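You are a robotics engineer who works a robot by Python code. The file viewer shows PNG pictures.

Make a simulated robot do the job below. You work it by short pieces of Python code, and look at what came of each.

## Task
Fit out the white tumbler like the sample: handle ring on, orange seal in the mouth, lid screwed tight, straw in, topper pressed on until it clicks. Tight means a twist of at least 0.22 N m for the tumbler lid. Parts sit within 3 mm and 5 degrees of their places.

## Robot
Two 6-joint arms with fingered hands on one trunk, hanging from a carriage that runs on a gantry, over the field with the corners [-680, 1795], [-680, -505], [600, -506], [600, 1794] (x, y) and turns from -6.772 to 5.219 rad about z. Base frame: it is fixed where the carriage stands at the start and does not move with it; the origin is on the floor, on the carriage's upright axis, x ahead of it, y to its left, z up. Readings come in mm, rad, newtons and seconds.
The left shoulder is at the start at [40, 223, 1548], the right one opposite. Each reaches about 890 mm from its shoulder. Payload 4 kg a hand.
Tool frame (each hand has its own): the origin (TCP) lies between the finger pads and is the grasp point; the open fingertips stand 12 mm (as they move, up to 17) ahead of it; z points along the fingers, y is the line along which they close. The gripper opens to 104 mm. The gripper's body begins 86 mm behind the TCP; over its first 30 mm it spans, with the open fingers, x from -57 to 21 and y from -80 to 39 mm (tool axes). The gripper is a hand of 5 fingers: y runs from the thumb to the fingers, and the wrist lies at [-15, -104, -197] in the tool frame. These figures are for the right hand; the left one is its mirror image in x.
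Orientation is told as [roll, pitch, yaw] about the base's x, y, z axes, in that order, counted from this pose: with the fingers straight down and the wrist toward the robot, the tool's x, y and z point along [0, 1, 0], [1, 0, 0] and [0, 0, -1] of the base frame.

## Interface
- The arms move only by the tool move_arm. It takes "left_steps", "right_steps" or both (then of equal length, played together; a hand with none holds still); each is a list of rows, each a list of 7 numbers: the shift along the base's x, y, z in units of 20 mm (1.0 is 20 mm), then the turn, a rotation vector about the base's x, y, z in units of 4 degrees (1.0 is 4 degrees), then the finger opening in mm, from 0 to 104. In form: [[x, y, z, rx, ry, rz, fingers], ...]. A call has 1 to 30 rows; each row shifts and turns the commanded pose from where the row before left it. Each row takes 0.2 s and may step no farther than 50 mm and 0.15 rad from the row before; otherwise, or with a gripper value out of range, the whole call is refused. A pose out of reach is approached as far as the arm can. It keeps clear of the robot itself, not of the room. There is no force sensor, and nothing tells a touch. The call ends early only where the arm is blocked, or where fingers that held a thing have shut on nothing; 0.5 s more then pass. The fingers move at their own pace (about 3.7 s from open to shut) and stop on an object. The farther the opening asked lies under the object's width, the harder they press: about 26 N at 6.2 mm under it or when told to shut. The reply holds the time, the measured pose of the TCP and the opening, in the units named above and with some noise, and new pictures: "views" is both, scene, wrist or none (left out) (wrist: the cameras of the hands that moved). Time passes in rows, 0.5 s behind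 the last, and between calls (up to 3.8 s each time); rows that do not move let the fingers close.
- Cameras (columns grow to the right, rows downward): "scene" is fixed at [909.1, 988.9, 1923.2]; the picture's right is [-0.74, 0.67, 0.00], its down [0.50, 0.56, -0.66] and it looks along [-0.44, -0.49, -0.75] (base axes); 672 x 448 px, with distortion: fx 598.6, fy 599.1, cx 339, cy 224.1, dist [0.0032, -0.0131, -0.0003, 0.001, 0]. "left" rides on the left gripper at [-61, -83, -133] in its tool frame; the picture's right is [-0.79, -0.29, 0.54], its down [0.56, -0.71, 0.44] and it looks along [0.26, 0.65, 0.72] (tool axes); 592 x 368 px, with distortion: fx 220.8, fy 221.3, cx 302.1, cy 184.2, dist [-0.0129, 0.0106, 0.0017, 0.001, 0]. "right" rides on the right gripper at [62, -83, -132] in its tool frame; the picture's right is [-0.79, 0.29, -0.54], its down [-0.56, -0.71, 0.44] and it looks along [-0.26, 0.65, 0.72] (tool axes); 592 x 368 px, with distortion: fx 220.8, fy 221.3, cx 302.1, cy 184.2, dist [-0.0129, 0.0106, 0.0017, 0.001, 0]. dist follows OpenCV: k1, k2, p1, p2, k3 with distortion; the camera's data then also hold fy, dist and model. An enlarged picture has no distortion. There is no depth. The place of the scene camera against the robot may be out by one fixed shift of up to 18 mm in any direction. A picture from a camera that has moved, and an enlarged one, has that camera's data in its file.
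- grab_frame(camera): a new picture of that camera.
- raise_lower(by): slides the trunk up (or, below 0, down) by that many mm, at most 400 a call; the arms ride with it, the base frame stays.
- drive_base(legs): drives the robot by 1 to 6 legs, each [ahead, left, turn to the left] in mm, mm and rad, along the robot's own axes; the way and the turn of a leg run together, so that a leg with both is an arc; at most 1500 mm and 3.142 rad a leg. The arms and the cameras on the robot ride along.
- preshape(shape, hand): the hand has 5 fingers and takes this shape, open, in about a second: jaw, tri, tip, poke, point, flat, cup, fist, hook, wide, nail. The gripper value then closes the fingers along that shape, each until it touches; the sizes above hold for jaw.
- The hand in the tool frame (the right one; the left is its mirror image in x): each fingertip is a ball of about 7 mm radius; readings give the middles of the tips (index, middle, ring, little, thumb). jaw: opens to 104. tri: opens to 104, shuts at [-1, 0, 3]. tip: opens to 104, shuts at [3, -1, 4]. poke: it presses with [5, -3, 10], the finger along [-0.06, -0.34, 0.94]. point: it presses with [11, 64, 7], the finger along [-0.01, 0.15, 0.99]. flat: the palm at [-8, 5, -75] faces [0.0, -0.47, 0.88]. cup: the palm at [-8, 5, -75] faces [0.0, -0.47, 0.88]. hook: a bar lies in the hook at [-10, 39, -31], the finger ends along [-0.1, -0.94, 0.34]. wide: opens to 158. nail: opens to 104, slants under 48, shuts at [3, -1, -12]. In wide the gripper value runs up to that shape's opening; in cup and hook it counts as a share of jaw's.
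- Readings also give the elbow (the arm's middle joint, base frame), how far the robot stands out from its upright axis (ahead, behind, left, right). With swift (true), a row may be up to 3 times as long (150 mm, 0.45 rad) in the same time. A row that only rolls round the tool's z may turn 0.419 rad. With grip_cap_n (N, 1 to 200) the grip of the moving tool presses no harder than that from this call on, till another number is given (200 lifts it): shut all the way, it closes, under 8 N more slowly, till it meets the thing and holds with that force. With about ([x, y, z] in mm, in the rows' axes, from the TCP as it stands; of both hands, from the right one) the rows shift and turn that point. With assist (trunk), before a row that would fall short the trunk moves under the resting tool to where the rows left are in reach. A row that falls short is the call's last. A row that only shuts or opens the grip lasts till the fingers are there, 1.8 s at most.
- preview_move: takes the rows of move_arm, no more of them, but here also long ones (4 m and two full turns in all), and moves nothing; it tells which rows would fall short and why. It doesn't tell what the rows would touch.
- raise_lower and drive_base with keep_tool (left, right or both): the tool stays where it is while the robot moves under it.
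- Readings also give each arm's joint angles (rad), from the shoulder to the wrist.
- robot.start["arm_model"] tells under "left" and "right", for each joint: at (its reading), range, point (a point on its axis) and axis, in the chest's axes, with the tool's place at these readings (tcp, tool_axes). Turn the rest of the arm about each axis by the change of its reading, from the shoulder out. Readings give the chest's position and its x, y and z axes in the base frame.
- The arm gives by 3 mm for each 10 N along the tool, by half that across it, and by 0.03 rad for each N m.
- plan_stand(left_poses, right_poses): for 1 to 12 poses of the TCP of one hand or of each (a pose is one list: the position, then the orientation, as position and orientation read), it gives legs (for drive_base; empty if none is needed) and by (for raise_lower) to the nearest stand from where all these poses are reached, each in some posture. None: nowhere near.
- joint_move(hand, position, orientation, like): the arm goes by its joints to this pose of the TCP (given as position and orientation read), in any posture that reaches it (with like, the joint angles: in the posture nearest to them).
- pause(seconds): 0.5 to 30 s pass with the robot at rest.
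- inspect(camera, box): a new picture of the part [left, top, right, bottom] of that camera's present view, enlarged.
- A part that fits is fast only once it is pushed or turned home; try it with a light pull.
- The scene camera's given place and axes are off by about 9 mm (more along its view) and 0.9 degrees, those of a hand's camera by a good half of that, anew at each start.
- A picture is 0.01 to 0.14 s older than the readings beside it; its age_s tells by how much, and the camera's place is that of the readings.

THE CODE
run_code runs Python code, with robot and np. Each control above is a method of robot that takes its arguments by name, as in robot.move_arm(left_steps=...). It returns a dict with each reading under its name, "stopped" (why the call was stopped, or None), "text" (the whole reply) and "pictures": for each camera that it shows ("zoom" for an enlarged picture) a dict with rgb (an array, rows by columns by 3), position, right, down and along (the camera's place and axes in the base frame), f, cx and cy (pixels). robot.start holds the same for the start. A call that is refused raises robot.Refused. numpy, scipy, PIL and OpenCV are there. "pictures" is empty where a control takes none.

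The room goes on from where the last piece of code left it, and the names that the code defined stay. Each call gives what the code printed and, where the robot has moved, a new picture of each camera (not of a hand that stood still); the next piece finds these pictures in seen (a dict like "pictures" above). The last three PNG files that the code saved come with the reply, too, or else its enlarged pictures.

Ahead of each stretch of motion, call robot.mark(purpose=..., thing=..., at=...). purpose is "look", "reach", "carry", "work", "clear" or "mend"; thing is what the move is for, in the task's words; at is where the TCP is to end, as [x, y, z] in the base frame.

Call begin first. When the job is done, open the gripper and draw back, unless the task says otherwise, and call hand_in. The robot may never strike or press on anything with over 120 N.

Request:
begin()

```text
The code runs in /workdir/runs/start0.
t: 0.0
left_position: [418.5, 460.8, 1166.3]
left_orientation: [0.001, 0.001, -0.001]
left_opening: 103.7
left_shape: jaw
left_fingertips: [[-11.0, 57.5, 2.7], [9.7, 58.7, 4.2], [30.0, 59.2, 0.0], [55.5, 55.7, -17.6], [0.5, -58.8, 1.7]]
left_joint angles: [-0.574, 1.337, 0.0, 2.086, 0.564, -0.679, 0.866]
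left_elbow: [23.6, 559.1, 1461.5]
right_position: [619.1, 62.6, 981.0]
right_orientation: [0.001, 0.0, 0.002]
right_opening: 103.8
right_shape: jaw
right_fingertips: [[11.5, 57.9, 2.7], [-9.4, 59.2, 3.9], [-31.0, 59.0, -0.1], [-54.9, 54.4, -17.3], [-0.1, -59.2, 1.9]]
right_joint angles: [0.707, -0.351, 0.0, 0.501, 2.543, 0.654, -2.623]
right_elbow: [272.0, -105.9, 1320.3]
trunk travel left (down, up): [-721.0, 79.0]
robot x, y, heading: [4.2, -1.8, -0.001]
stands out: [696.0, 94.0, 633.0, 294.0]
chest position: [-1.0, 1.1, 1547.3]
chest axes: [[1.0, 0.0, 0.0], [0.0, 1.0, 0.0], [0.0, 0.0, 1.0]]
at 0 s; pictures: scene, right, left
```

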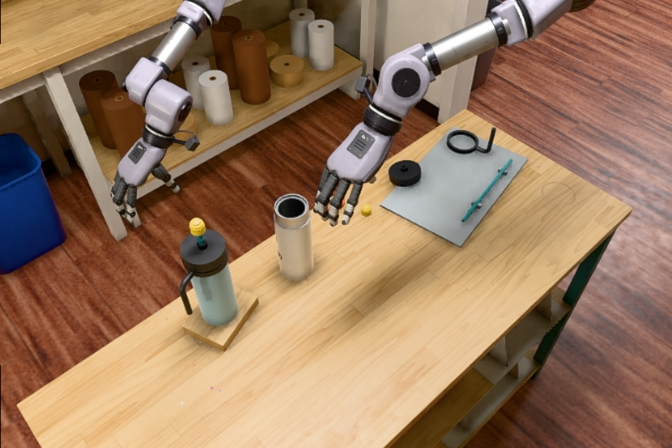

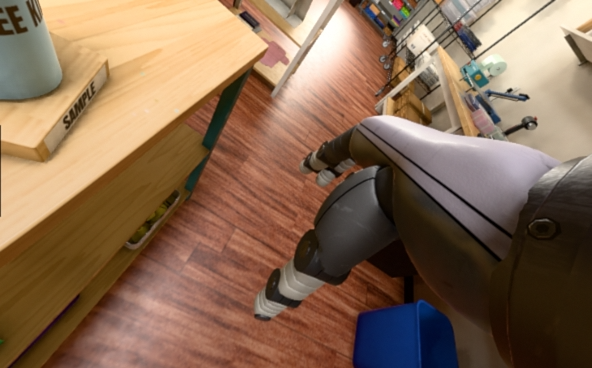

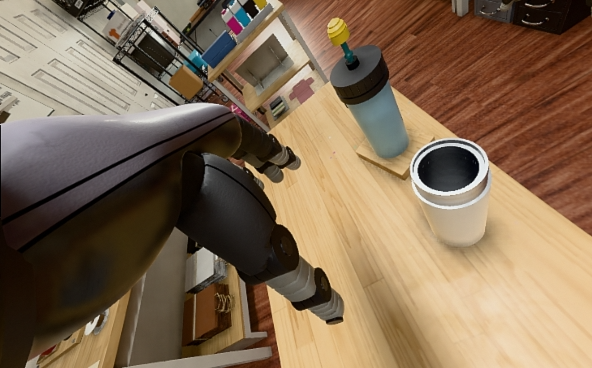

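```python
import pprint
s=robot.start
print([k for k in s.keys()])
for c,p in s['pictures'].items():
    print(c,{k:v for k,v in p.items() if k!='rgb'})
pprint.pprint(s['arm_model'])
from PIL import Image
def zoom(cam,box,name):
    r=robot.inspect(camera=cam,box=box)
    p=r['pictures']['zoom']
    Image.fromarray(p['rgb']).save(name)
    return p
z1=zoom('scene',[350,115,540,255],'z1.png')
print({k:v for k,v in z1.items() if k!='rgb'}, z1['rgb'].shape)
z2=zoom('scene',[130,200,340,360],'z2.png')
```

```text
['stopped', 'text', 't', 'left_position', 'left_orientation', 'left_opening', 'left_shape', 'left_fingertips', 'left_joint angles', 'left_elbow', 'right_position', 'right_orientation', 'right_opening', 'right_shape', 'right_fingertips', 'right_joint angles', 'right_elbow', 'trunk travel left (down, up)', 'robot x, y, heading', 'stands out', 'chest position', 'chest axes', 'pictures', 'arm_model']
scene {'position': array([ 909.1,  988.9, 1923.2]), 'right': array([-0.7415,  0.671 ,  0.    ]), 'down': array([ 0.5047,  0.5577, -0.6589]), 'along': array([-0.4421, -0.4886, -0.7522]), 'f': 598.6, 'cx': 339.0, 'cy': 224.1, 'fy': 599.1, 'dist': array([ 0.0032, -0.0131, -0.0003,  0.001 ,  0.    ]), 'model': 'radial', 'age_s': 0.05}
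right {'position': array([ 537.3,  124.1, 1113.4]), 'right': array([ 0.288 , -0.7889,  0.5428]), 'down': array([-0.7068, -0.5577, -0.4354]), 'along': array([ 0.6462, -0.2582, -0.7182]), 'f': 220.8, 'cx': 302.1, 'cy': 184.2, 'fy': 221.3, 'dist': array([-0.0129,  0.0106,  0.0017,  0.001 ,  0.    ]), 'model': 'radial', 'age_s': 0.025}
left {'position': array([ 334.9,  398.1, 1300.4]), 'right': array([-0.2893, -0.7894, -0.5415]), 'down': array([-0.7053,  0.5582, -0.437 ]), 'along': array([ 0.6472,  0.2555, -0.7182]), 'f': 220.8, 'cx': 302.1, 'cy': 184.2, 'fy': 221.3, 'dist': array([-0.0129,  0.0106,  0.0017,  0.001 ,  0.    ]), 'model': 'radial', 'age_s': 0.051}
{'left': {'at': [-0.57352, 1.33727, 0.0, 2.08602, 0.56304, -0.67928, 0.86603],
          'axis': [[0.0, -1.0, 0.0],
                   [0.84, 0.0, -0.5426],
                   [0.0, 0.0, 0.0],
                   [-0.5278, -0.2315, -0.8172],
                   [-0.7929, 0.4793, 0.3764],
                   [-0.6089, -0.6476, -0.4581],
                   [-0.6017, 0.0007, 0.7988]],
          'point': [[40.0, 152.3, 0.0],
                    [40.0, 223.0, 0.0],
                    [27.0, 323.4, -20.1],
                    [22.2, 557.8, -83.3],
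                    [109.8, 536.0, -133.7],
                    [314.4, 475.9, -184.1],
                    [347.5, 475.8, -228.0]],
          'range': [[-1.15192, 2.96706],
                    [-0.40143, 2.56563],
                    [0.0, 0.0],
                    [0.03491, 2.51327],
                    [-2.86234, 2.86234],
                    [-2.00713, 2.00713],
                    [-3.00197, 3.00197]],
          'slides': [False, False, False, False, False, False, False],
          'tcp': [418.8, 460.7, -381.4],
          'tool_axes': [[0.0007, 1.0, -0.0004],
                        [1.0, -0.0007, -0.0002],
                        [-0.0002, -0.0004, -1.0]]},
 'right': {'at': [0.70703, -0.35029, 0.0, 0.50126, 2.54382, 0.65502, -2.62393],
           'axis': [[0.0, -1.0, 0.0],
                    [-0.7603, 0.0, -0.6496],
                    [0.0, 0.0, 0.0],
                    [0.2229, -0.9393, -0.2609],
                    [0.9004, 0.301, -0.3142],
                    [-0.3946, 0.8692, -0.2981],
                    [0.6023, -0.0003, -0.7983]],
           'point': [[40.0, -152.4, 0.0],
                     [40.0, -223.0, 0.0],
                     [103.0, -187.6, -73.7],
                     [273.0, -104.9, -226.1],
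                     [350.7, -70.2, -284.8],
                     [515.1, 47.4, -369.4],
                     [548.2, 47.4, -413.3]],
           'range': [[-1.15192, 2.96706],
                     [-0.40143, 2.56563],
                     [0.0, 0.0],
                     [0.03491, 2.51327],
                     [-2.86234, 2.86234],
                     [-2.00713, 2.00713],
                     [-3.00197, 3.00197]],
           'slides': [False, False, False, False, False, False, False],
           'tcp': [619.6, 62.4, -566.6],
           'tool_axes': [[0.0006, 1.0, 0.0],
                         [1.0, -0.0006, 0.0006],
                         [0.0006, 0.0, -1.0]]}}
{'position': array([ 909.1,  988.9, 1923.2]), 'right': array([-0.7415,  0.671 ,  0.    ]), 'down': array([ 0.5047,  0.5577, -0.6589]), 'along': array([-0.4421, -0.4886, -0.7522]), 'f': 1916.6, 'cx': -3.1, 'cy': 348.9, 'age_s': 0.05} (448, 672, 3)
at 0 s; pictures: z1.png, z2.png
```

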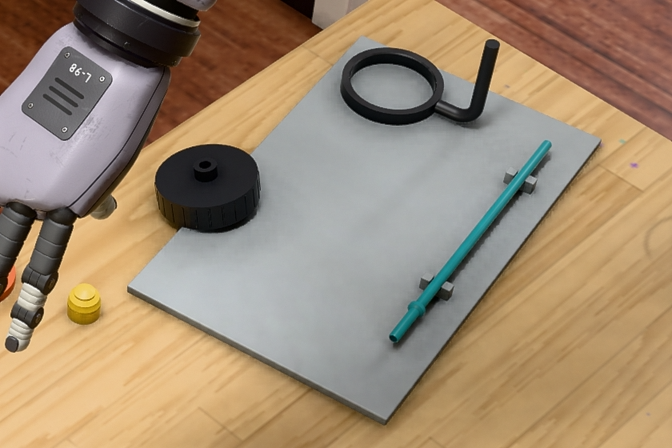

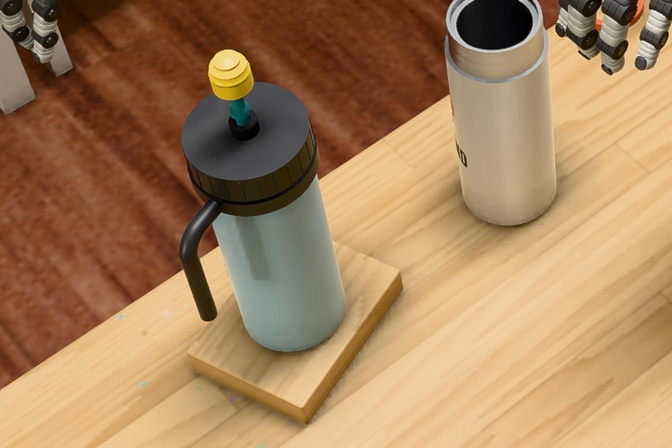

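```python
z3=zoom('scene',[430,115,520,175],'z1.png')
z4=zoom('scene',[250,180,370,290],'z2.png')
z5=zoom('scene',[160,210,260,300],'z3.png')
```

```text
at 0 s; pictures: z1.png, z2.png, z3.png
```

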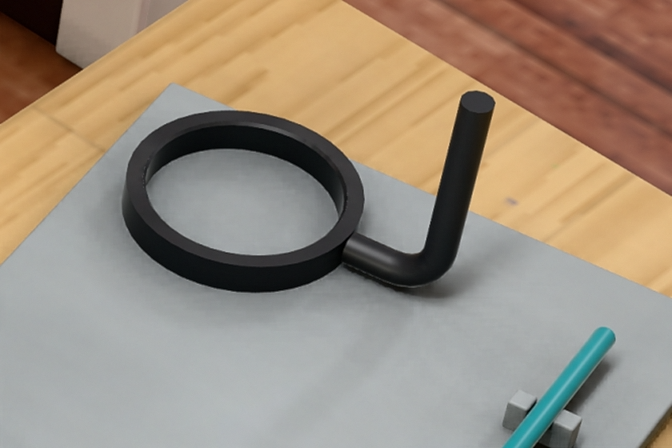

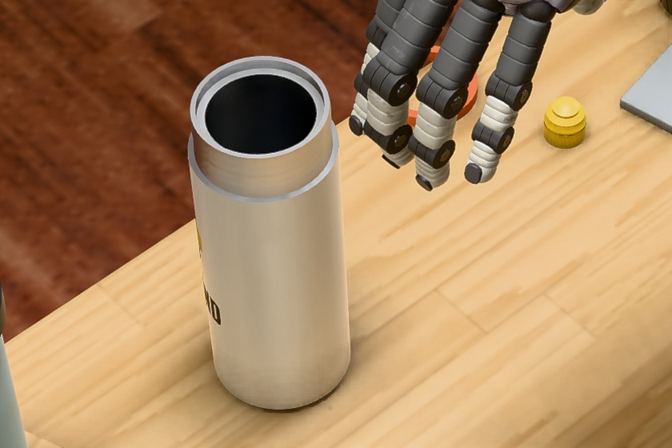

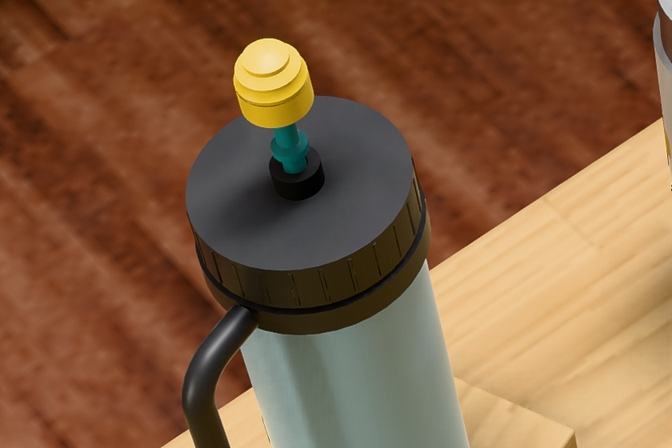

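```python
z6=zoom('left',[290,10,450,190],'z1.png')
z7=zoom('left',[380,125,530,255],'z2.png')
z8=zoom('right',[0,0,200,170],'z3.png')
```

```text
at 0 s; pictures: z1.png, z2.png, z3.png
```

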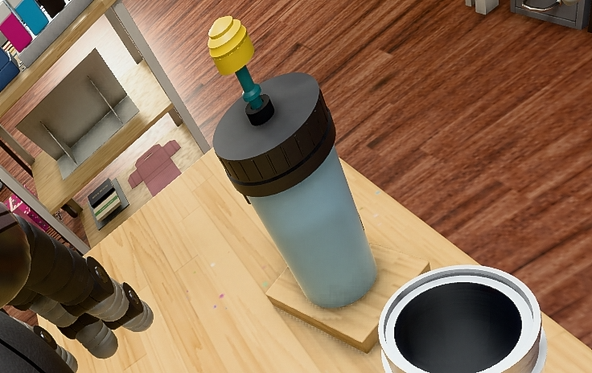

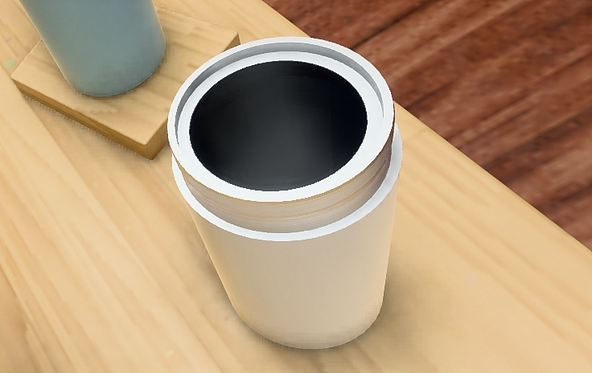

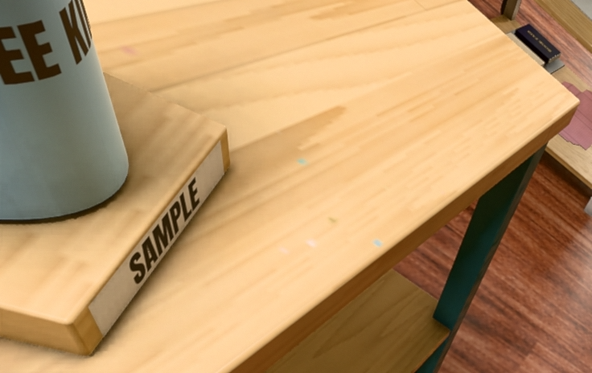

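```python
import cv2
from scipy.spatial.transform import Rotation as Rot
from scipy.optimize import least_squares
np.set_printoptions(precision=2,suppress=True,linewidth=150)
def camR(p):
    M=np.array([p['right'],p['down'],p['along']],float).T
    U,_,Vt=np.linalg.svd(M); return U@Vt
def ray(p,uv):
    K=np.array([[p['f'],0,p['cx']],[0,p.get('fy',p['f']),p['cy']],[0,0,1.]])
    d=np.array(p.get('dist',np.zeros(5)),float)
    x=cv2.undistortPoints(np.array([[uv]],float),K,d)[0,0]
    v=camR(p)@np.array([x[0],x[1],1.]); return np.array(p['position'],float),v/np.linalg.norm(v)
def proj(p,P):
    P=np.atleast_2d(np.array(P,float))
    c=(P-p['position'])@camR(p)
    K=np.array([[p['f'],0,p['cx']],[0,p.get('fy',p['f']),p['cy']],[0,0,1.]])
    d=np.array(p.get('dist',np.zeros(5)),float)
    return cv2.projectPoints(c,np.zeros(3),np.zeros(3),K,d)[0][:,0]
def onz(p,uv,z):
    o,v=ray(p,uv); return o+v*(z-o[2])/v[2]
def tri(*obs):
    A=np.zeros((3,3));b=np.zeros(3);rs=[]
    for p,uv in obs:
        o,v=ray(p,uv);M=np.eye(3)-np.outer(v,v);A+=M;b+=M@o;rs.append((o,M))
    X=np.linalg.solve(A,b)
    return X,[round(float(np.linalg.norm(M@(X-o))),1) for o,M in rs]
S0=s['pictures']['scene'];L0=s['pictures']['left'];R0=s['pictures']['right']
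print('mouth',tri((z4,(260.5,106)),(z7,(281,117))))
print('topper top',tri((z5,(266,56)),(z6,(221,27))))
print('boss',tri((z5,(295,166)),(z6,(258,106))))
print('board c1',tri((z2,(305,405)),(z6,(267,293))))
print('board c2',tri((z2,(400,271)),(z6,(365,338))))
print('board c3',tri((z2,(187,355)),(z8,(226,127))))
print('table corner',tri((S0,(18,404)),(z8,(579,99))))
for z in [840,860,880]:
    print(z,[onz(S0,uv,z) for uv in [(18,404),(468,110),(631,211)]])
```

```text
mouth (array([ 445.48,  332.32, 1070.01]), [4.9, 4.9])
topper top (array([ 639.66,  328.2 , 1169.12]), [3.6, 3.6])
boss (array([ 640.55,  327.93, 1111.43]), [4.3, 4.3])
board c1 (array([681.74, 393.57, 894.7 ]), [7.6, 7.6])
board c2 (array([565.55, 347.34, 894.91]), [8.5, 8.5])
board c3 (array([720.78, 305.63, 889.67]), [4.7, 4.7])
table corner (array([1030.88,  227.65,  864.54]), [2.0, 2.0])
840 [array([1032.7 ,  212.28,  840.  ]), array([-296.72,  210.76,  840.  ]), array([-286.25,  733.58,  840.  ])]
860 [array([1030.42,  226.62,  860.  ]), array([-274.45,  225.13,  860.  ]), array([-264.18,  738.3 ,  860.  ])]
880 [array([1028.14,  240.96,  880.  ]), array([-252.19,  239.5 ,  880.  ]), array([-242.11,  743.01,  880.  ])]
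at 0 s; pictures: none, as the robot has not moved
```

```python
from PIL import ImageDraw
R00=np.array([[0,1,0],[1,0,0],[0,0,-1.]]).T
def toolR(o): return Rot.from_euler('xyz',o).as_matrix()@R00
def toolO(R): return Rot.from_matrix(R@R00.T).as_euler('xyz')
def pose(r,h): return np.array(r[h+'_position'],float),toolR(r[h+'_orientation'])
def tips(r,h):
    p,R=pose(r,h); return p+np.array(r[h+'_fingertips'])@R.T
def draw(p,name,pts=(),lines=(),scale=1,col=(255,0,0)):
    im=Image.fromarray(p['rgb']).convert('RGB')
    if scale!=1: im=im.resize((int(im.width*scale),int(im.height*scale)),Image.BICUBIC)
    d=ImageDraw.Draw(im)
    f=lambda q:((q[0]+.5)*scale-.5,(q[1]+.5)*scale-.5)
    for q in pts:
        u,v=f(q); d.line([u-4,v,u+4,v],fill=col); d.line([u,v-4,u,v+4],fill=col)
    for L in lines: d.line([f(q) for q in L],fill=(0,255,0))
    im.save(name)
za=zoom('scene',[295,160,407,235],'z1.png'); draw(za,'z1.png',proj(za,tips(s,'left')),scale=1.5)
zb=zoom('scene',[90,155,202,230],'z2.png'); draw(zb,'z2.png',proj(zb,tips(s,'right')),scale=1.5)
draw(L0,'z3.png',proj(L0,tips(s,'left')),scale=2)
print(proj(za,tips(s,'left')),proj(zb,tips(s,'right')))
for i in range(4):
    r=robot.grab_frame(camera='left'); print(r.keys() if i==0 else '', r.get('left_position'), r['pictures']['left']['position'], r['pictures']['left']['along'])
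```

```text
[[122.73 317.27]
 [167.11 362.89]
 [212.99 394.02]
 [283.58 397.42]
 [442.75 143.09]] [[236.74 399.28]
 [204.85 370.74]
 [172.27 329.7 ]
 [137.61 254.33]
 [505.23 219.97]]
dict_keys(['stopped', 'text', 'taken', 'pictures']) None [ 334.9  398.1 1300.4] [ 0.65  0.26 -0.72]
 None [ 334.9  398.1 1300.4] [ 0.65  0.26 -0.72]
 None [ 334.9  398.1 1300.4] [ 0.65  0.26 -0.72]
 None [ 334.9  398.1 1300.4] [ 0.65  0.26 -0.72]
at 0 s; pictures: z1.png, z2.png, z3.png
```

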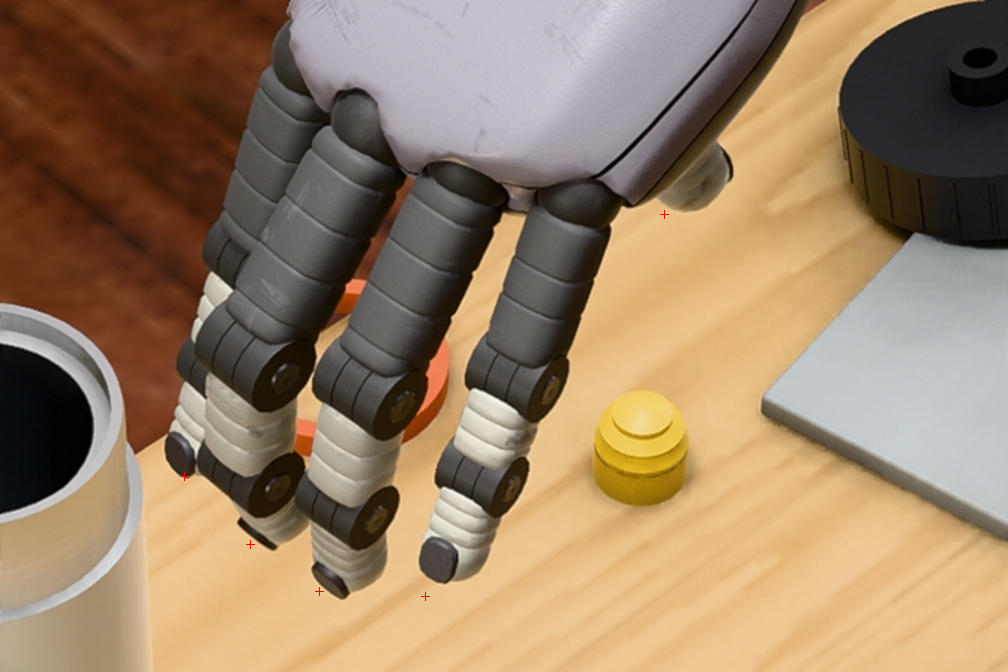

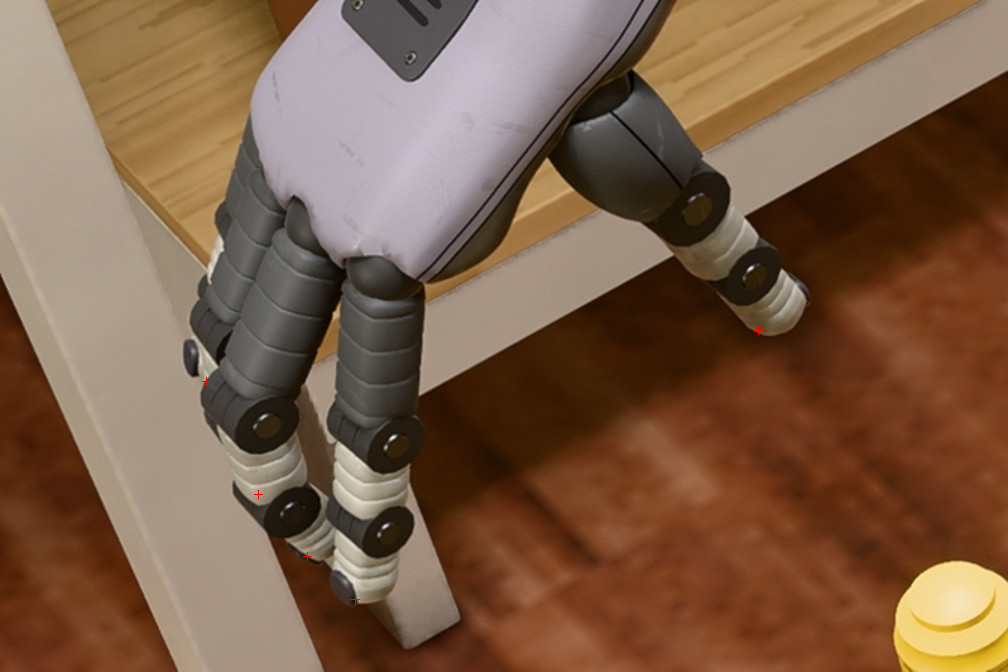

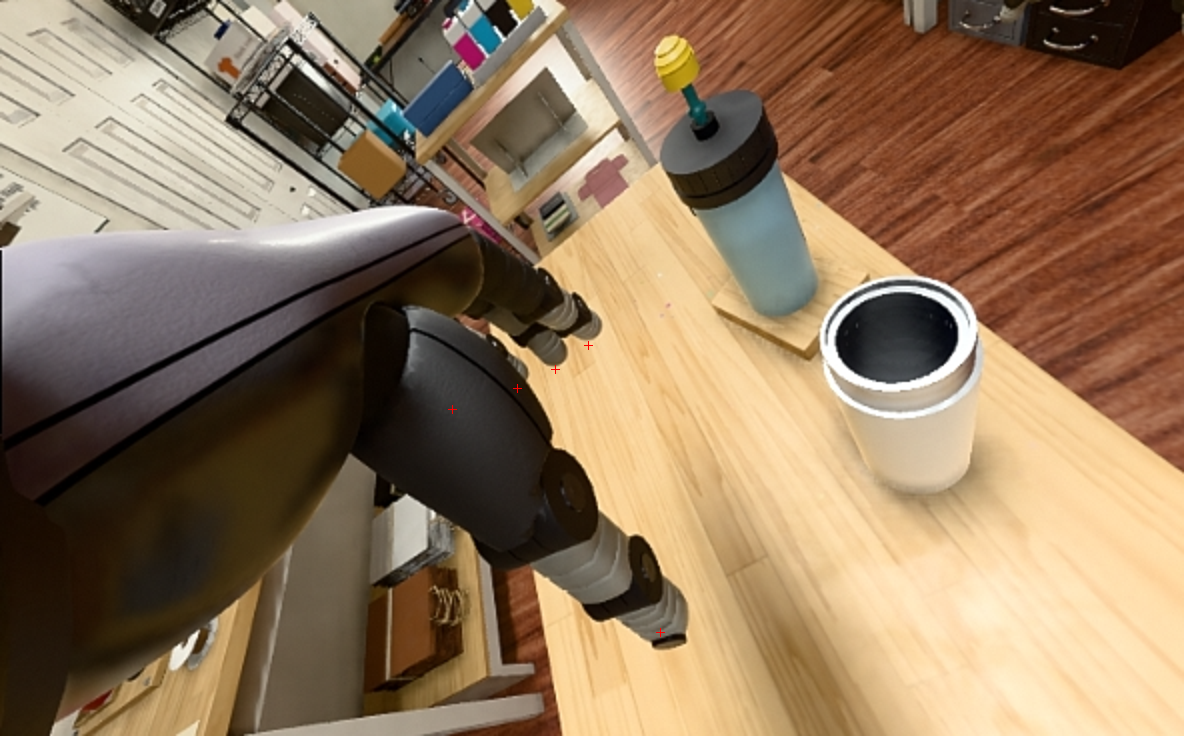

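```python
def grid(p,name,scale=1.5,step=50,pts=(),lines=()):
    draw(p,name,pts,lines,scale)
    im=Image.open(name);d=ImageDraw.Draw(im)
    h,w=p['rgb'].shape[:2]
    for u in range(0,w,step):
        U=(u+.5)*scale-.5; d.line([U,0,U,6],fill=(0,255,255)); d.text((U+2,6),str(u),fill=(0,255,255))
    for v in range(0,h,step):
        V=(v+.5)*scale-.5; d.line([0,V,6,V],fill=(0,255,255)); d.text((8,V-5),str(v),fill=(0,255,255))
    im.save(name)
zc=zoom('left',[220,120,330,200],'z1.png'); draw(zc,'z1.png',proj(zc,tips(s,'left')),scale=1)
zd=zoom('left',[270,265,380,345],'z2.png'); draw(zd,'z2.png',proj(zd,tips(s,'left')),scale=1)
ze=zoom('right',[270,125,380,205],'z3.png'); draw(ze,'z3.png',proj(ze,tips(s,'right')),scale=1)
zf=zoom('right',[220,260,330,340],'z4.png'); draw(zf,'z4.png',proj(zf,tips(s,'right')),scale=1)
def montage(names,out,cols=2):
    ims=[Image.open(n) for n in names];w=max(i.width for i in ims);h=max(i.height for i in ims)
    M=Image.new('RGB',(w*cols,h*((len(ims)+cols-1)//cols)))
    for k,i in enumerate(ims): M.paste(i,((k%cols)*w,(k//cols)*h))
    M.save(out)
    import os
    for n in names: os.remove(n)
montage(['z1.png','z2.png','z3.png','z4.png'],'m.png')
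print(zc['rgb'].shape)
zg=zoom('left',[300,70,450,190],'a.png'); draw(zg,'a.png',scale=2)
zh=zoom('scene',[160,285,290,415],'b.png'); draw(zh,'b.png',scale=2)
```

```text
(373, 592, 3)
at 0 s; pictures: m.png, a.png, b.png
```

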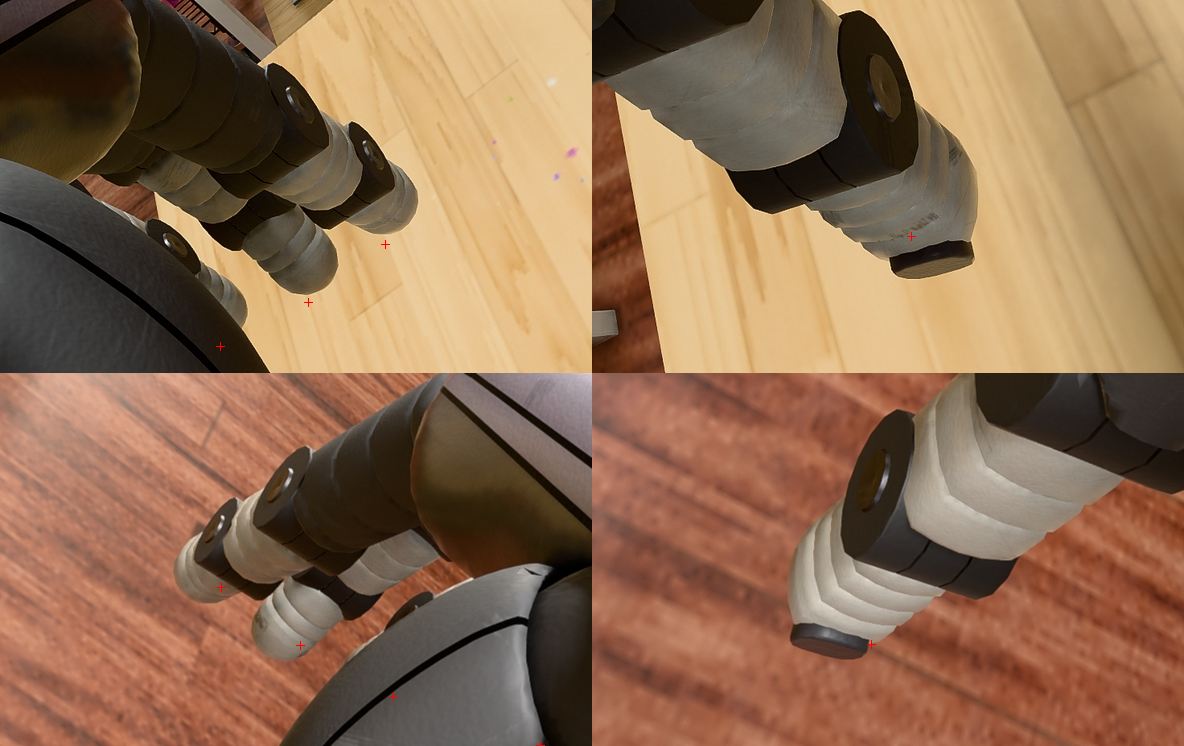

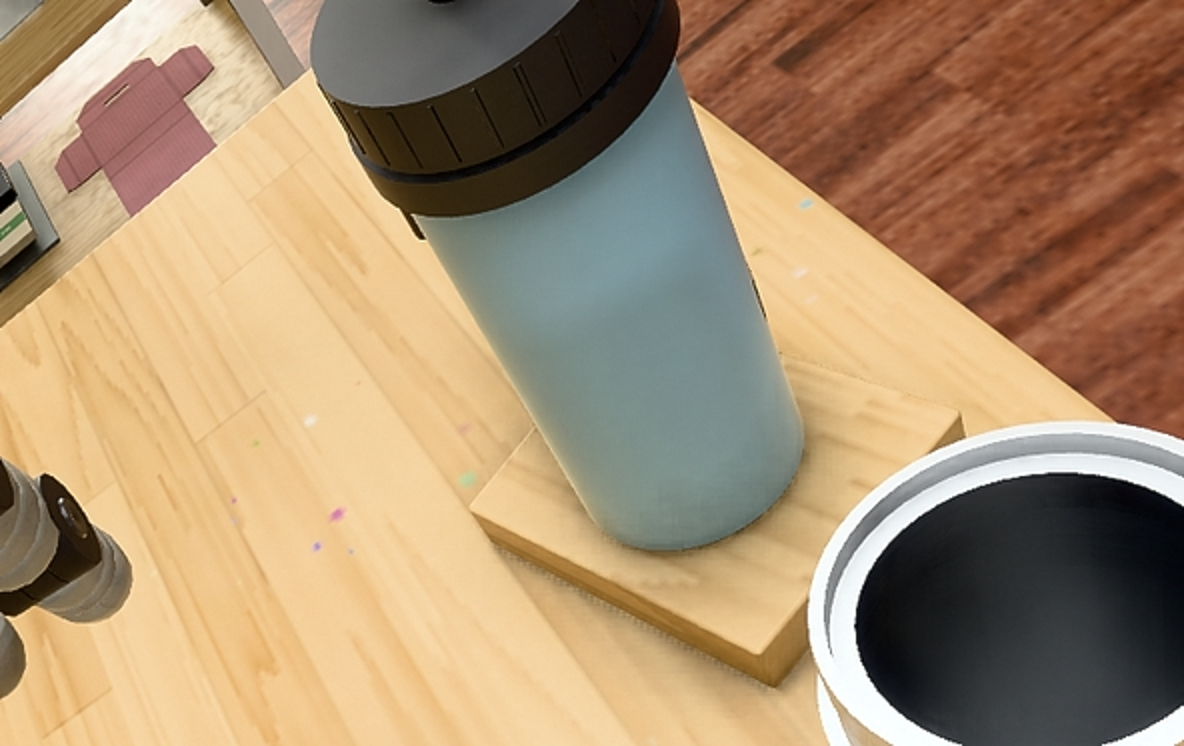

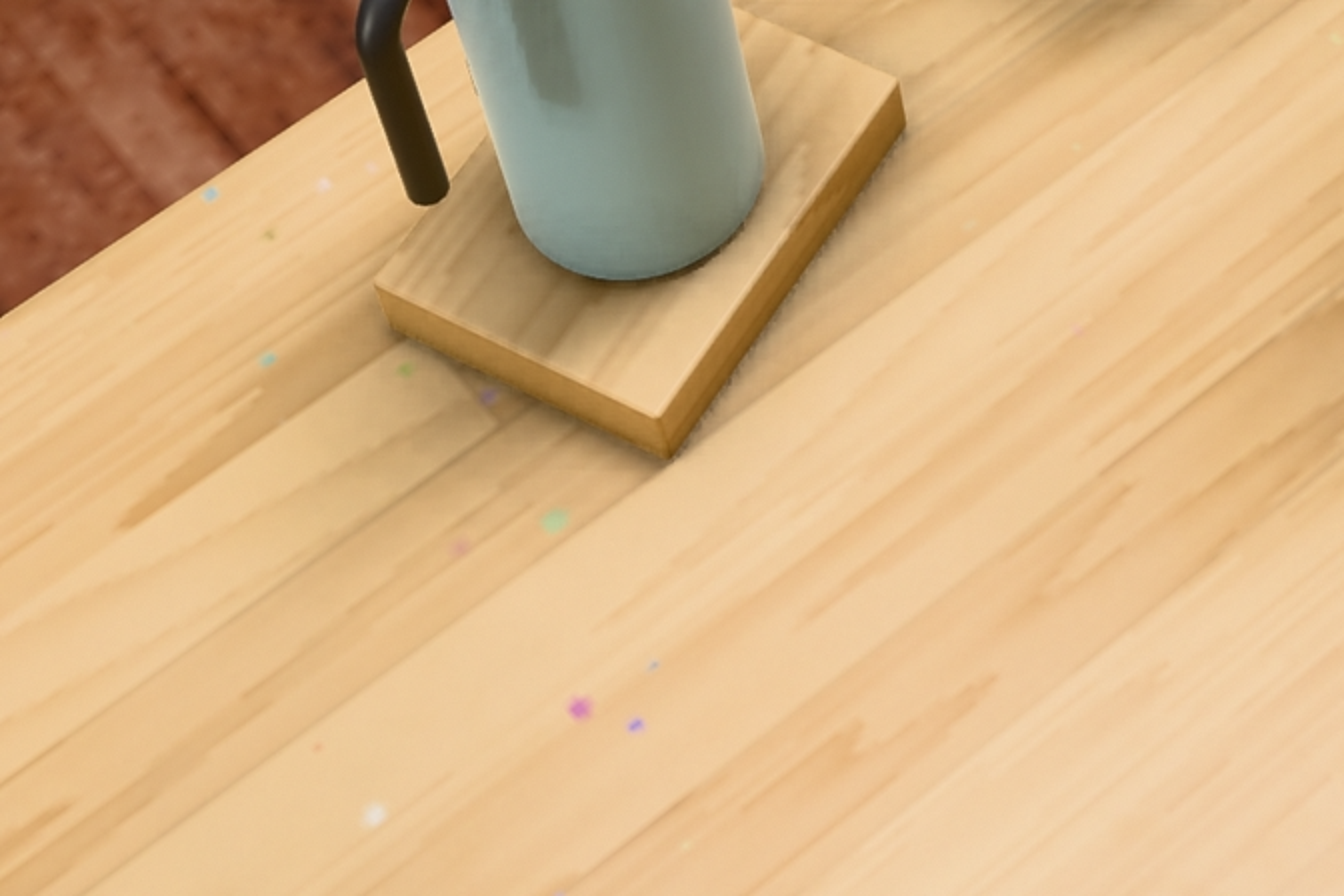

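```python
CAL={c:np.zeros(6) for c in ['scene','left','right']}
def cor(p,cam,c=None):
    c=CAL[cam] if c is None else c
    R=camR(p); q=dict(p); R2=R@Rot.from_rotvec(c[3:]).as_matrix()
    q['position']=np.array(p['position'],float)+R@c[:3]
    q['right'],q['down'],q['along']=R2.T
    return q
OBS=[]   # cam, pose id, pos, R, normalised xy, landmark, sigma(rad)
def addobs(cam,p,d,scale=1,sig=1.0,off=(0,0)):
    for k,uv in d.items():
        uv=((uv[0]-off[0]+.5)/scale-.5,(uv[1]-off[1]+.5)/scale-.5)
        o,v=ray(p,uv);R=camR(p);c=R.T@v
        OBS.append(dict(cam=cam,pid=(cam,)+tuple(np.round(o,1)),o=o,R=R,x=c[:2]/c[2],k=k,sig=sig/p['f'],v=v))
addobs('left',zg,dict(T_pink=(337,514),T_violet=(317,546),T_white=(310,421),T_green=(467,480),T_blue=(806,204),B_c1=(472,509),B_c2=(761,655),T_c2=(776,686),B_c4=(960,411)),2)
addobs('scene',zh,dict(T_pink=(580,709),T_violet=(636,725),T_white=(374,816),T_green=(554,521),T_blue=(210,194),T_cyan=(268,360),B_c1=(657,418),B_c2=(898,79),T_c2=(906,124),B_c3=(374,283)),2)
addobs('right',z8,dict(T_blue=(377,243),T_cyan=(302,161),B_c3=(227,127),B_c4=(73,323),T_corA=(579,99)),1,1.5)
addobs('scene',S0,dict(T_corA=(18,404)),1,0.8)
addobs('scene',z5,dict(stop=(266,56),sboss=(295,166)),1,2); addobs('left',z6,dict(stop=(221,27),sboss=(258,106)),1,1.5)
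KNOWN={}
tl=tips(s,'left');tr=tips(s,'right')
addobs('scene',za,dict(K_l2=(350,568),K_l3=(455,558)),1.5,8); KNOWN['K_l2']=tl[2];KNOWN['K_l3']=tl[3]
addobs('scene',zb,dict(K_r0=(366,582),K_r4=(780,310)),1.5,8); KNOWN['K_r0']=tr[0];KNOWN['K_r4']=tr[4]
LM={};ZS={'T':870.,'B':890.,'M':876.}
def BA(verbose=True):
    from collections import Counter
    cnt=Counter(o['k'] for o in OBS)
    ks=[k for k in cnt if cnt[k]>1 and k not in KNOWN]
    obs=[o for o in OBS if o['k'] in ks or o['k'] in KNOWN]
    pids=sorted({o['pid'] for o in obs if o['cam']!='scene'})
    X0=[]
    for k in ks:
        A=np.zeros((3,3));b=np.zeros(3)
        for o in obs:
            if o['k']==k: M=np.eye(3)-np.outer(o['v'],o['v']);A+=M;b+=M@o['o']
        X0.append(LM.get(k,np.linalg.solve(A+1e-9*np.eye(3),b)))
    cams=['scene','left','right']
    x0=np.r_[np.concatenate([CAL[c] for c in cams]),ZS['T'],ZS['B'],ZS['M'],np.ravel(X0),np.zeros(6*len(pids))]
    n0=21+3*len(ks)
    ci=np.array([cams.index(o['cam']) for o in obs]); pi=np.array([pids.index(o['pid']) if o['cam']!='scene' else len(pids) for o in obs])
    kn=list(KNOWN); ki=np.array([ks.index(o['k']) if o['k'] in ks else len(ks)+kn.index(o['k']) for o in obs])
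    O=np.array([o['o'] for o in obs]);RR=np.array([o['R'] for o in obs]);xx=np.array([o['x'] for o in obs]);sg=np.array([o['sig'] for o in obs])
    pl=[(i,'TBM'.index(k[0])) for i,k in enumerate(ks) if k[:2] in('T_','B_','M_')]
    pri=np.r_[[10]*3,[.012]*3,[3.5]*3,[.007]*3,[3.5]*3,[.007]*3]
    def res(x):
        C=x[:18].reshape(3,6);X=np.vstack([x[21:n0].reshape(-1,3)]+[KNOWN[k] for k in kn]);P=np.vstack([x[n0:].reshape(-1,6),np.zeros(6)])
        c=C[ci]+P[pi]
        q=np.einsum('nij,ni->nj',RR,X[ki]-O)-c[:,:3]
        q=Rot.from_rotvec(-c[:,3:]).apply(q)
        e=(q[:,:2]/q[:,2:]-xx)/sg[:,None]
        return np.r_[e.ravel(),x[:18]/pri,[(X[i,2]-x[18+j])/0.3 for i,j in pl],(P[:-1]/np.r_[[.4]*3,[.0015]*3]).ravel(),(x[20]-x[18]-6)/3]
    r=least_squares(res,x0,loss='soft_l1',f_scale=2,x_scale='jac');x=r.x
    sd=np.sqrt(np.diag(np.linalg.pinv(r.jac.T@r.jac)))
    for i,c in enumerate(cams):
        CAL[c]=x[6*i:6*i+6]
        if verbose: print(c,CAL[c][:3],np.degrees(CAL[c][3:]),'+-',sd[6*i:6*i+3],np.degrees(sd[6*i+3:6*i+6]))
    ZS.update(T=x[18],B=x[19],M=x[20]);print({k:round(v,1) for k,v in ZS.items()},sd[18:21])
    for i,k in enumerate(ks): LM[k]=x[21+3*i:24+3*i]
    e=r.fun[:2*len(obs)].reshape(-1,2);print('rms',np.sqrt((e**2).mean()),len(obs))
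    for o,ee in zip(obs,e):
        if np.linalg.norm(ee)>3: print('  bad',o['pid'],o['k'],ee)
    global PADJ
    PADJ={p:x[n0+6*i:n0+6*i+6] for i,p in enumerate(pids)}
BA()
zt=ZS['T']
print('mouth',tri((cor(z4,'scene'),(260.5,106)),(cor(z7,'left'),(281,117))))
c1=cor(z1,'scene');c3=cor(z3,'scene')
print('table',[onz(cor(S0,'scene'),uv,zt) for uv in [(18,404),(468,110),(631,211)]])
print('mat',[onz(c1,uv,zt+6) for uv in [(128,287),(361,37),(601,140),(385,418)]])
print('ring',onz(c3,(245,188),zt+20),'bar base',onz(c3,(438,275),zt+13))
print('lid',onz(c1,(207,175),zt+28),'topper',onz(c1,(84,310),zt),'straw',onz(c1,(394,338),zt+16),onz(c1,(547,144),zt+16))
print('seal',onz(cor(za,'scene'),(330/1.5,360/1.5),zt+4))
print(LM)
```

```text
scene [-4.33  0.83  4.68] [-0.28 -0.09  0.35] +- [5.48 5.04 7.06] [0.27 0.29 0.23]
left [-2.18  4.55  2.58] [-0.24 -0.36  0.06] +- [3.02 2.33 2.22] [0.25 0.3  0.25]
right [ 1.92  2.76 -4.93] [ 0.14  0.01 -0.18] +- [2.61 3.11 2.68] [0.29 0.33 0.36]
{'T': np.float64(864.8), 'B': np.float64(888.5), 'M': np.float64(870.8)} [3.6  3.4  4.68]
rms 0.3277309780186148 33
mouth (array([ 449.85,  333.59, 1061.67]), [0.7, 0.7])
table [array([1035.93,  227.43,  864.79]), array([-248.78,  237.1 ,  864.79]), array([-237.06,  741.84,  864.79])]
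mat [array([189.26, 329.45, 870.79]), array([-157.49,  259.07,  870.79]), array([-201.1 ,  471.65,  870.79]), array([145.12, 540.07, 870.79])]
ring [-120.44  322.05  884.79] bar base [-141.26  391.57  877.79]
lid [ 76.88 301.18 892.79] topper [225.52 320.08 864.79] straw [ 90.67 500.69 880.79] [-155.45  450.51  880.79]
seal [263.   238.95 868.79]
{'T_pink': array([751.29, 443.91, 864.79]), 'T_violet': array([742.69, 458.19, 864.8 ]), 'T_white': array([809.7 , 432.17, 864.77]), 'T_green': array([724.17, 391.76, 864.79]), 'T_blue': array([738.62, 231.04, 864.78]), 'B_c1': array([688.83, 397.61, 888.49]), 'B_c2': array([569.37, 352.31, 888.53]), 'T_c2': array([569.91, 352.3 , 864.84]), 'B_c4': array([605.79, 260.21, 888.5 ]), 'T_cyan': array([756.27, 291.71, 864.75]), 'B_c3': array([723.95, 305.89, 888.49]), 'T_corA': array([1035.97,  227.67,  864.8 ]), 'stop': array([ 645.66,  331.27, 1165.47]), 'sboss': array([ 646.31,  330.98, 1107.13])}
at 0 s; pictures: none, as the robot has not moved
```

```python
zi=zoom('scene',[350,140,462,215],'a.png'); draw(zi,'a.png',scale=2)
zj=zoom('scene',[430,152,542,227],'b.png'); draw(zj,'b.png',scale=2)
draw(z3,'c.png',scale=2)
```

```text
at 0 s; pictures: a.png, b.png, c.png
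```

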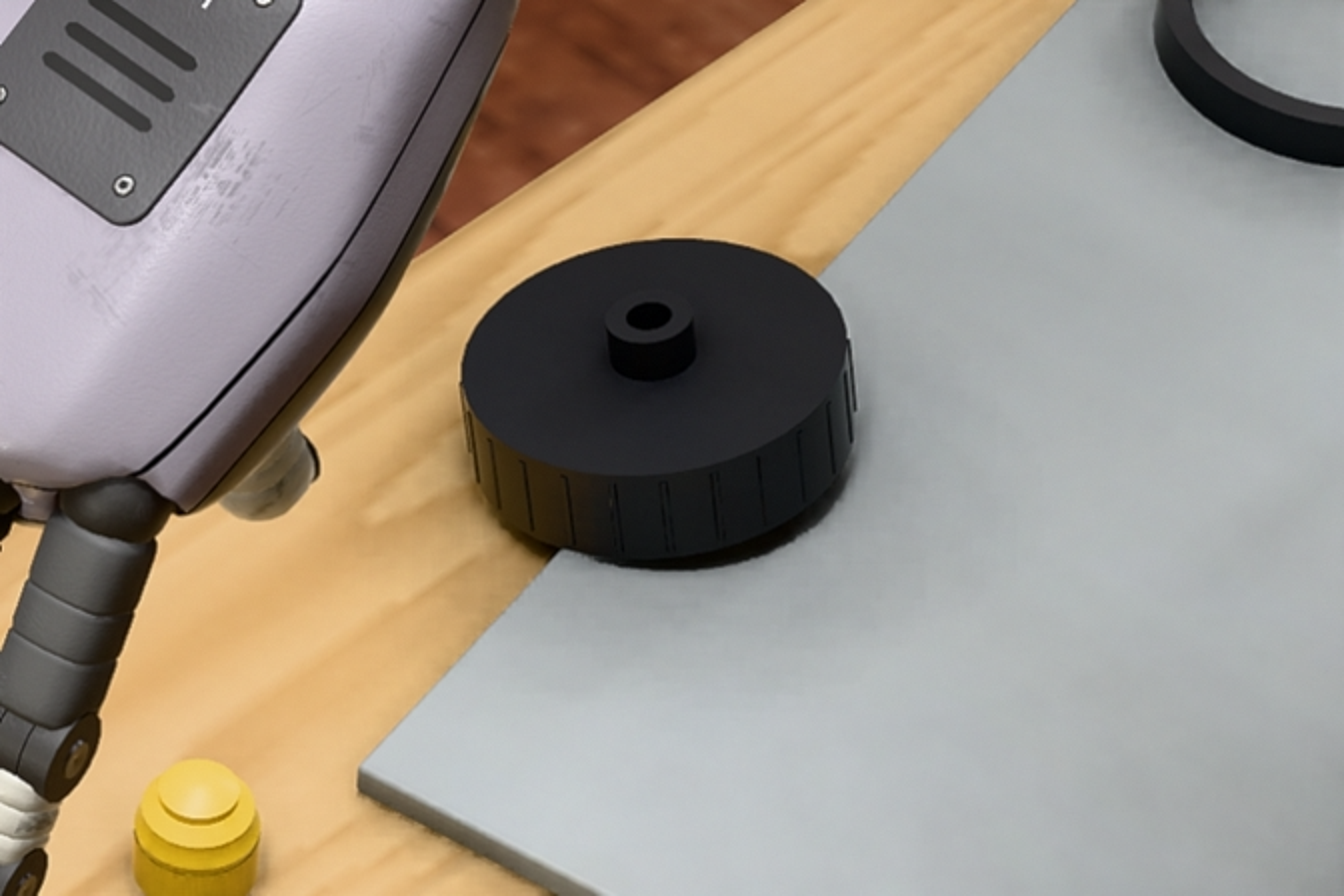

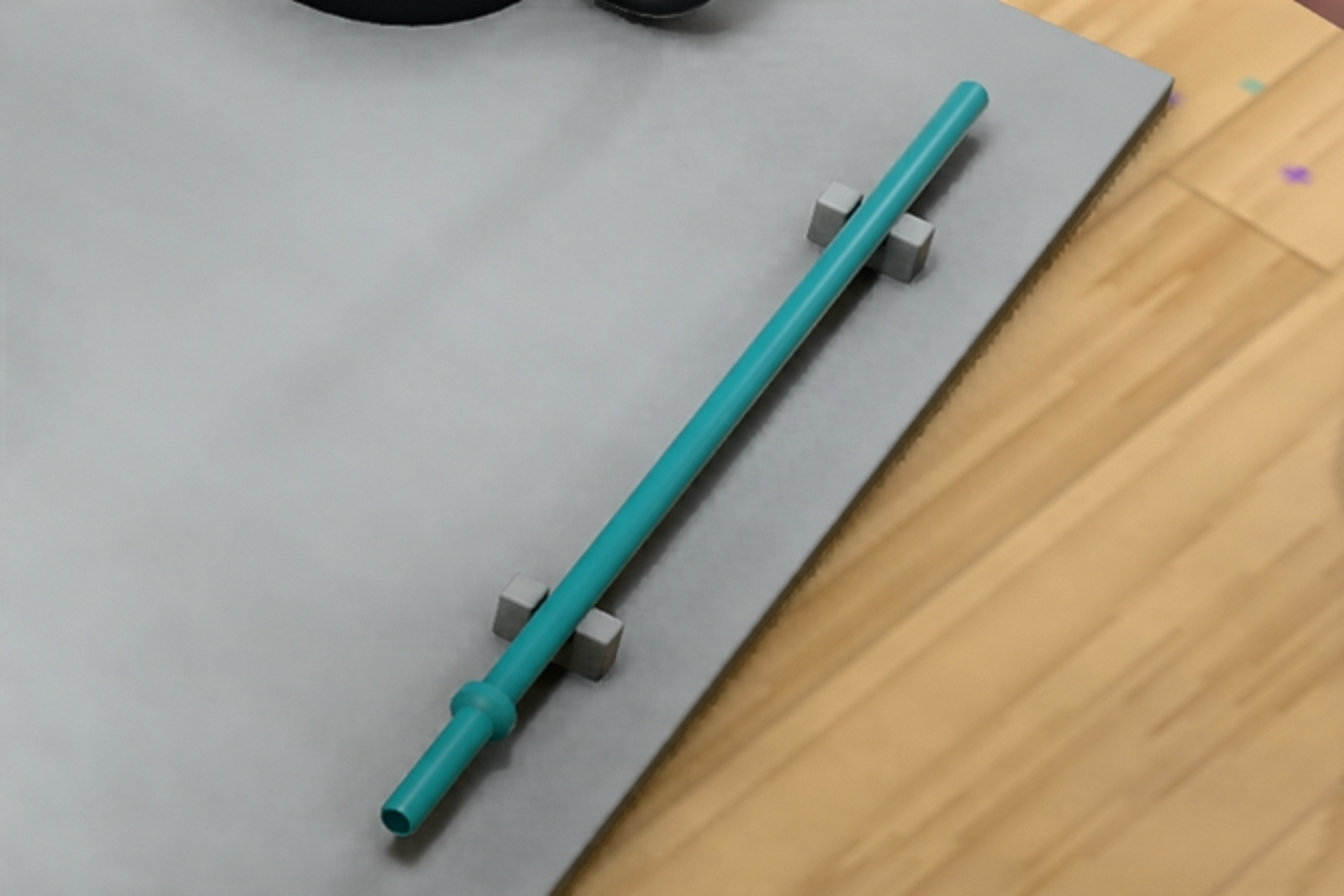

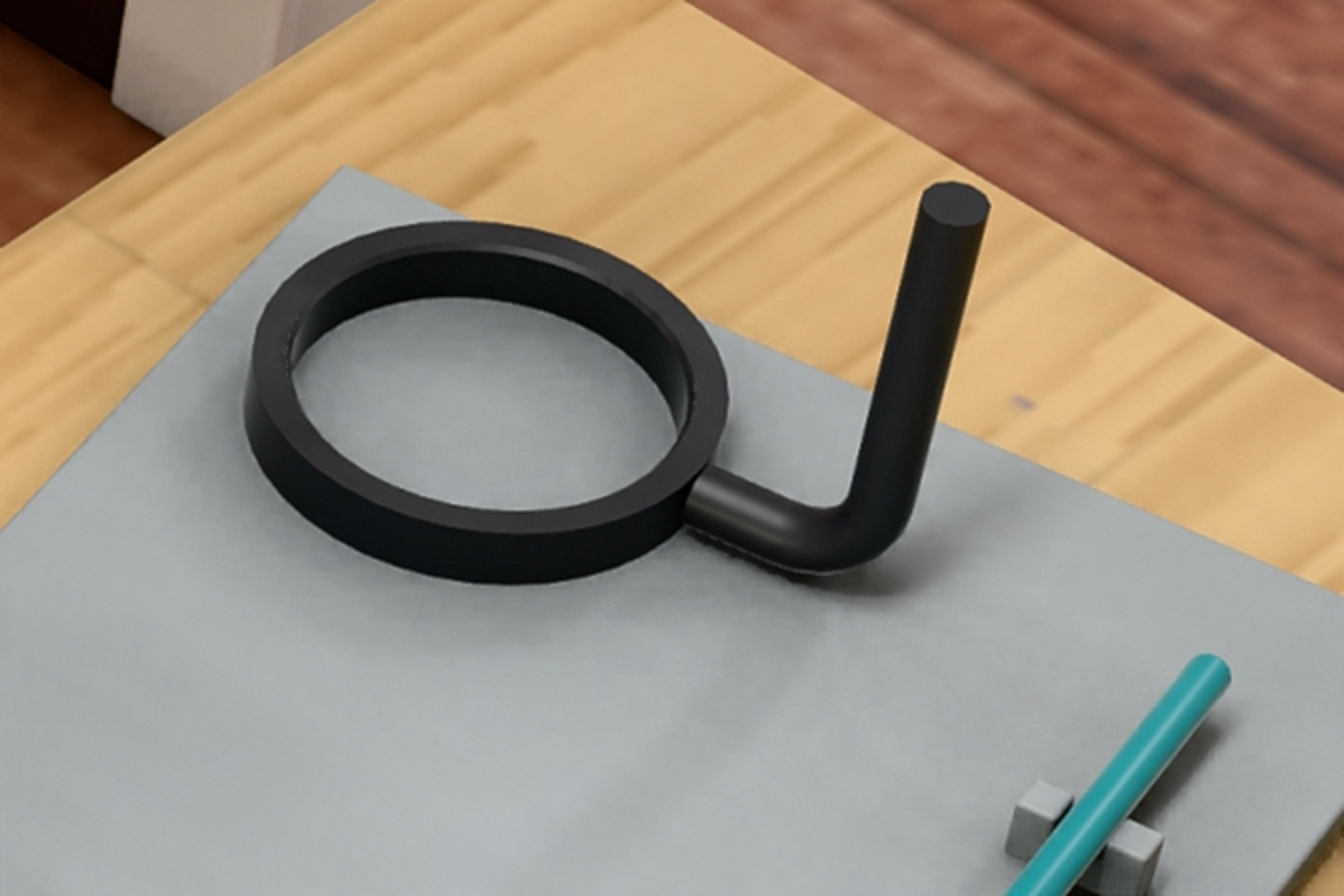

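```python
from scipy.ndimage import map_coordinates, gaussian_filter
def basis(n):
    n=np.array(n,float);n/=np.linalg.norm(n);a=np.cross([0,1,0],n) if abs(n[1])<.9 else np.cross([1,0,0],n);a/=np.linalg.norm(a);return a,np.cross(n,a),n
def circ(c,r,n=(0,0,1),th=None):
    a,b,n=basis(n); th=np.linspace(0,2*np.pi,73) if th is None else th
    return np.array(c)+r*(np.outer(np.cos(th),a)+np.outer(np.sin(th),b))
def onplane(p,uv,c,n):
    o,v=ray(p,uv);n=np.array(n,float);return o+v*((np.array(c)-o)@n)/(v@n)
def us(pts,scale,off=(0,0)): return [((u-off[0]+.5)/scale-.5,(v-off[1]+.5)/scale-.5) for u,v in pts]
def fitz(p,pts,z):
    P=np.array([onz(p,q,z) for q in pts])[:,:2]
    r=least_squares(lambda x:np.linalg.norm(P-x[:2],axis=1)-x[2],np.r_[P.mean(0),30]);return r.x,np.abs(r.fun).max()
def edges(p,P3,w=4,minG=4):
    uv=proj(p,P3);t=np.gradient(uv,axis=0);t/=np.linalg.norm(t,axis=1)[:,None];nn=np.c_[t[:,1],-t[:,0]]
    im=gaussian_filter(p['rgb'].astype(float),(0.7,0.7,0));ss=np.arange(-w,w+.01,.25);out=[]
    h,W=im.shape[:2]
    for q,n in zip(uv,nn):
        if not(w<q[0]<W-w-1 and w<q[1]<h-w-1): continue
        L=q+np.outer(ss,n);v=np.stack([map_coordinates(im[...,k],[L[:,1],L[:,0]],order=1) for k in range(3)],1)
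        g=np.linalg.norm(v[4:]-v[:-4],axis=1);i=g.argmax()
        if g[i]>minG and 0<i<len(g)-1: out.append(L[i+2])
    return out
def cres(p,pts,c,r,n=(0,0,1)):
    C=proj(p,circ(c,r,n,np.linspace(0,2*np.pi,241)));out=[]
    A=C[:-1];D=C[1:]-A;LL=(D**2).sum(1)
    for q in pts:
        t=np.clip(((q-A)*D).sum(1)/LL,0,1);E=q-(A+t[:,None]*D);i=(E**2).sum(1).argmin()
        out.append((E[i,0]*D[i,1]-E[i,1]*D[i,0])/np.sqrt(LL[i]))
    return np.array(out)
c3=cor(z3,'scene');c4=cor(z4,'scene');c7=cor(z7,'left');ci=cor(zi,'scene');cj=cor(zj,'scene')
ring_o=us([(254,350),(290,277),(370,232),(460,220),(560,237),(660,287),(728,395),(700,470),(620,520),(520,534),(400,513),(300,452)],2)
ring_i=us([(291,370),(330,440),(420,495),(520,510),(620,495),(680,445)],2)
print('ring outer',fitz(c3,ring_o,885),'inner',fitz(c3,ring_i+us([(450,251),(560,272),(350,275),(690,400)],2),885))
print('ring bottom',[fitz(c3,us([(244,420),(290,503),(400,566),(510,584),(620,566),(680,533)],2),z) for z in (869,871,873)])
for z in (950,960,970,980): print(z,onz(c3,(955/2,204/2),z))
print('bar dia',np.linalg.norm(onz(c3,(920/2,202/2),965)-onz(c3,(991/2,207/2),965)))
rim4=[(191,108),(210,73),(260,56),(310,72),(331,104),(310,141),(262,157),(212,143)]
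rim7=[(168,125),(195,72),(285,37),(360,60),(393,115),(360,177),(275,202),(195,177)]
for z in (1058,1062,1066): print(z,fitz(c4,rim4,z),fitz(c7,rim7,z))
print('bore',fitz(c7,[(189,125),(220,77),(285,60),(345,80),(367,120),(340,170),(270,191),(210,170)],1056))
print('recess',fitz(c7,[(175,125),(200,76),(285,42),(356,64),(385,115)],1062))
for z in (1022,1026,1030): print('shoulder',z,fitz(c7,[(172,172),(200,218),(280,241),(350,225),(403,160)],z))
print('base',fitz(c4,[(218,380),(245,402),(283,410),(325,398),(349,368)],865))
print('straw',[onz(cj,q,886) for q in us([(396,820),(485,711),(558,627),(872,227),(974,93)],2)])
```

```text
ring outer (array([-120.41,  321.84,   40.89]), np.float64(0.6196496430852818)) inner (array([-119.56,  322.86,   34.12]), np.float64(1.4072724175196285))
ring bottom [(array([-125.82,  318.86,   41.86]), np.float64(0.08269236780590461)), (array([-123.84,  320.13,   41.78]), np.float64(0.08253487779961688)), (array([-121.87,  321.39,   41.7 ]), np.float64(0.0823773877669467))]
950 [-145.32  388.19  950.  ]
960 [-134.42  394.34  960.  ]
970 [-123.53  400.49  970.  ]
980 [-112.63  406.64  980.  ]
bar dia 11.442847215466934
1058 (array([447.66, 331.49,  33.1 ]), np.float64(1.2107300404121695)) (array([454.28, 334.02,  34.2 ]), np.float64(0.8563062881673957))
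1062 (array([449.81, 334.52,  32.95]), np.float64(1.2051061178471336)) (array([452.28, 335.17,  33.63]), np.float64(0.84201925139498))
1066 (array([451.97, 337.55,  32.79]), np.float64(1.19948219448208)) (array([450.27, 336.32,  33.06]), np.float64(0.8277322144606174))
bore (array([453.05, 334.89,  27.31]), np.float64(0.6486801817570118))
recess (array([452.32, 335.02,  31.27]), np.float64(0.4390841806921877))
shoulder 1022 (array([458.25, 331.96,  39.5 ]), np.float64(0.6056601266684609))
shoulder 1026 (array([456.45, 332.99,  38.93]), np.float64(0.5968742805963458))
shoulder 1030 (array([454.65, 334.02,  38.36]), np.float64(0.5880884339898884))
base (array([450.2 , 333.46,  37.89]), np.float64(0.54182290482008))
straw [array([ 95.14, 502.51, 886.  ]), array([ 60.64, 495.96, 886.  ]), array([ 32.78, 491.37, 886.  ]), array([-103.13,  463.46,  886.  ]), array([-151.39,  452.99,  886.  ])]
at 0 s; pictures: none, as the robot has not moved
```

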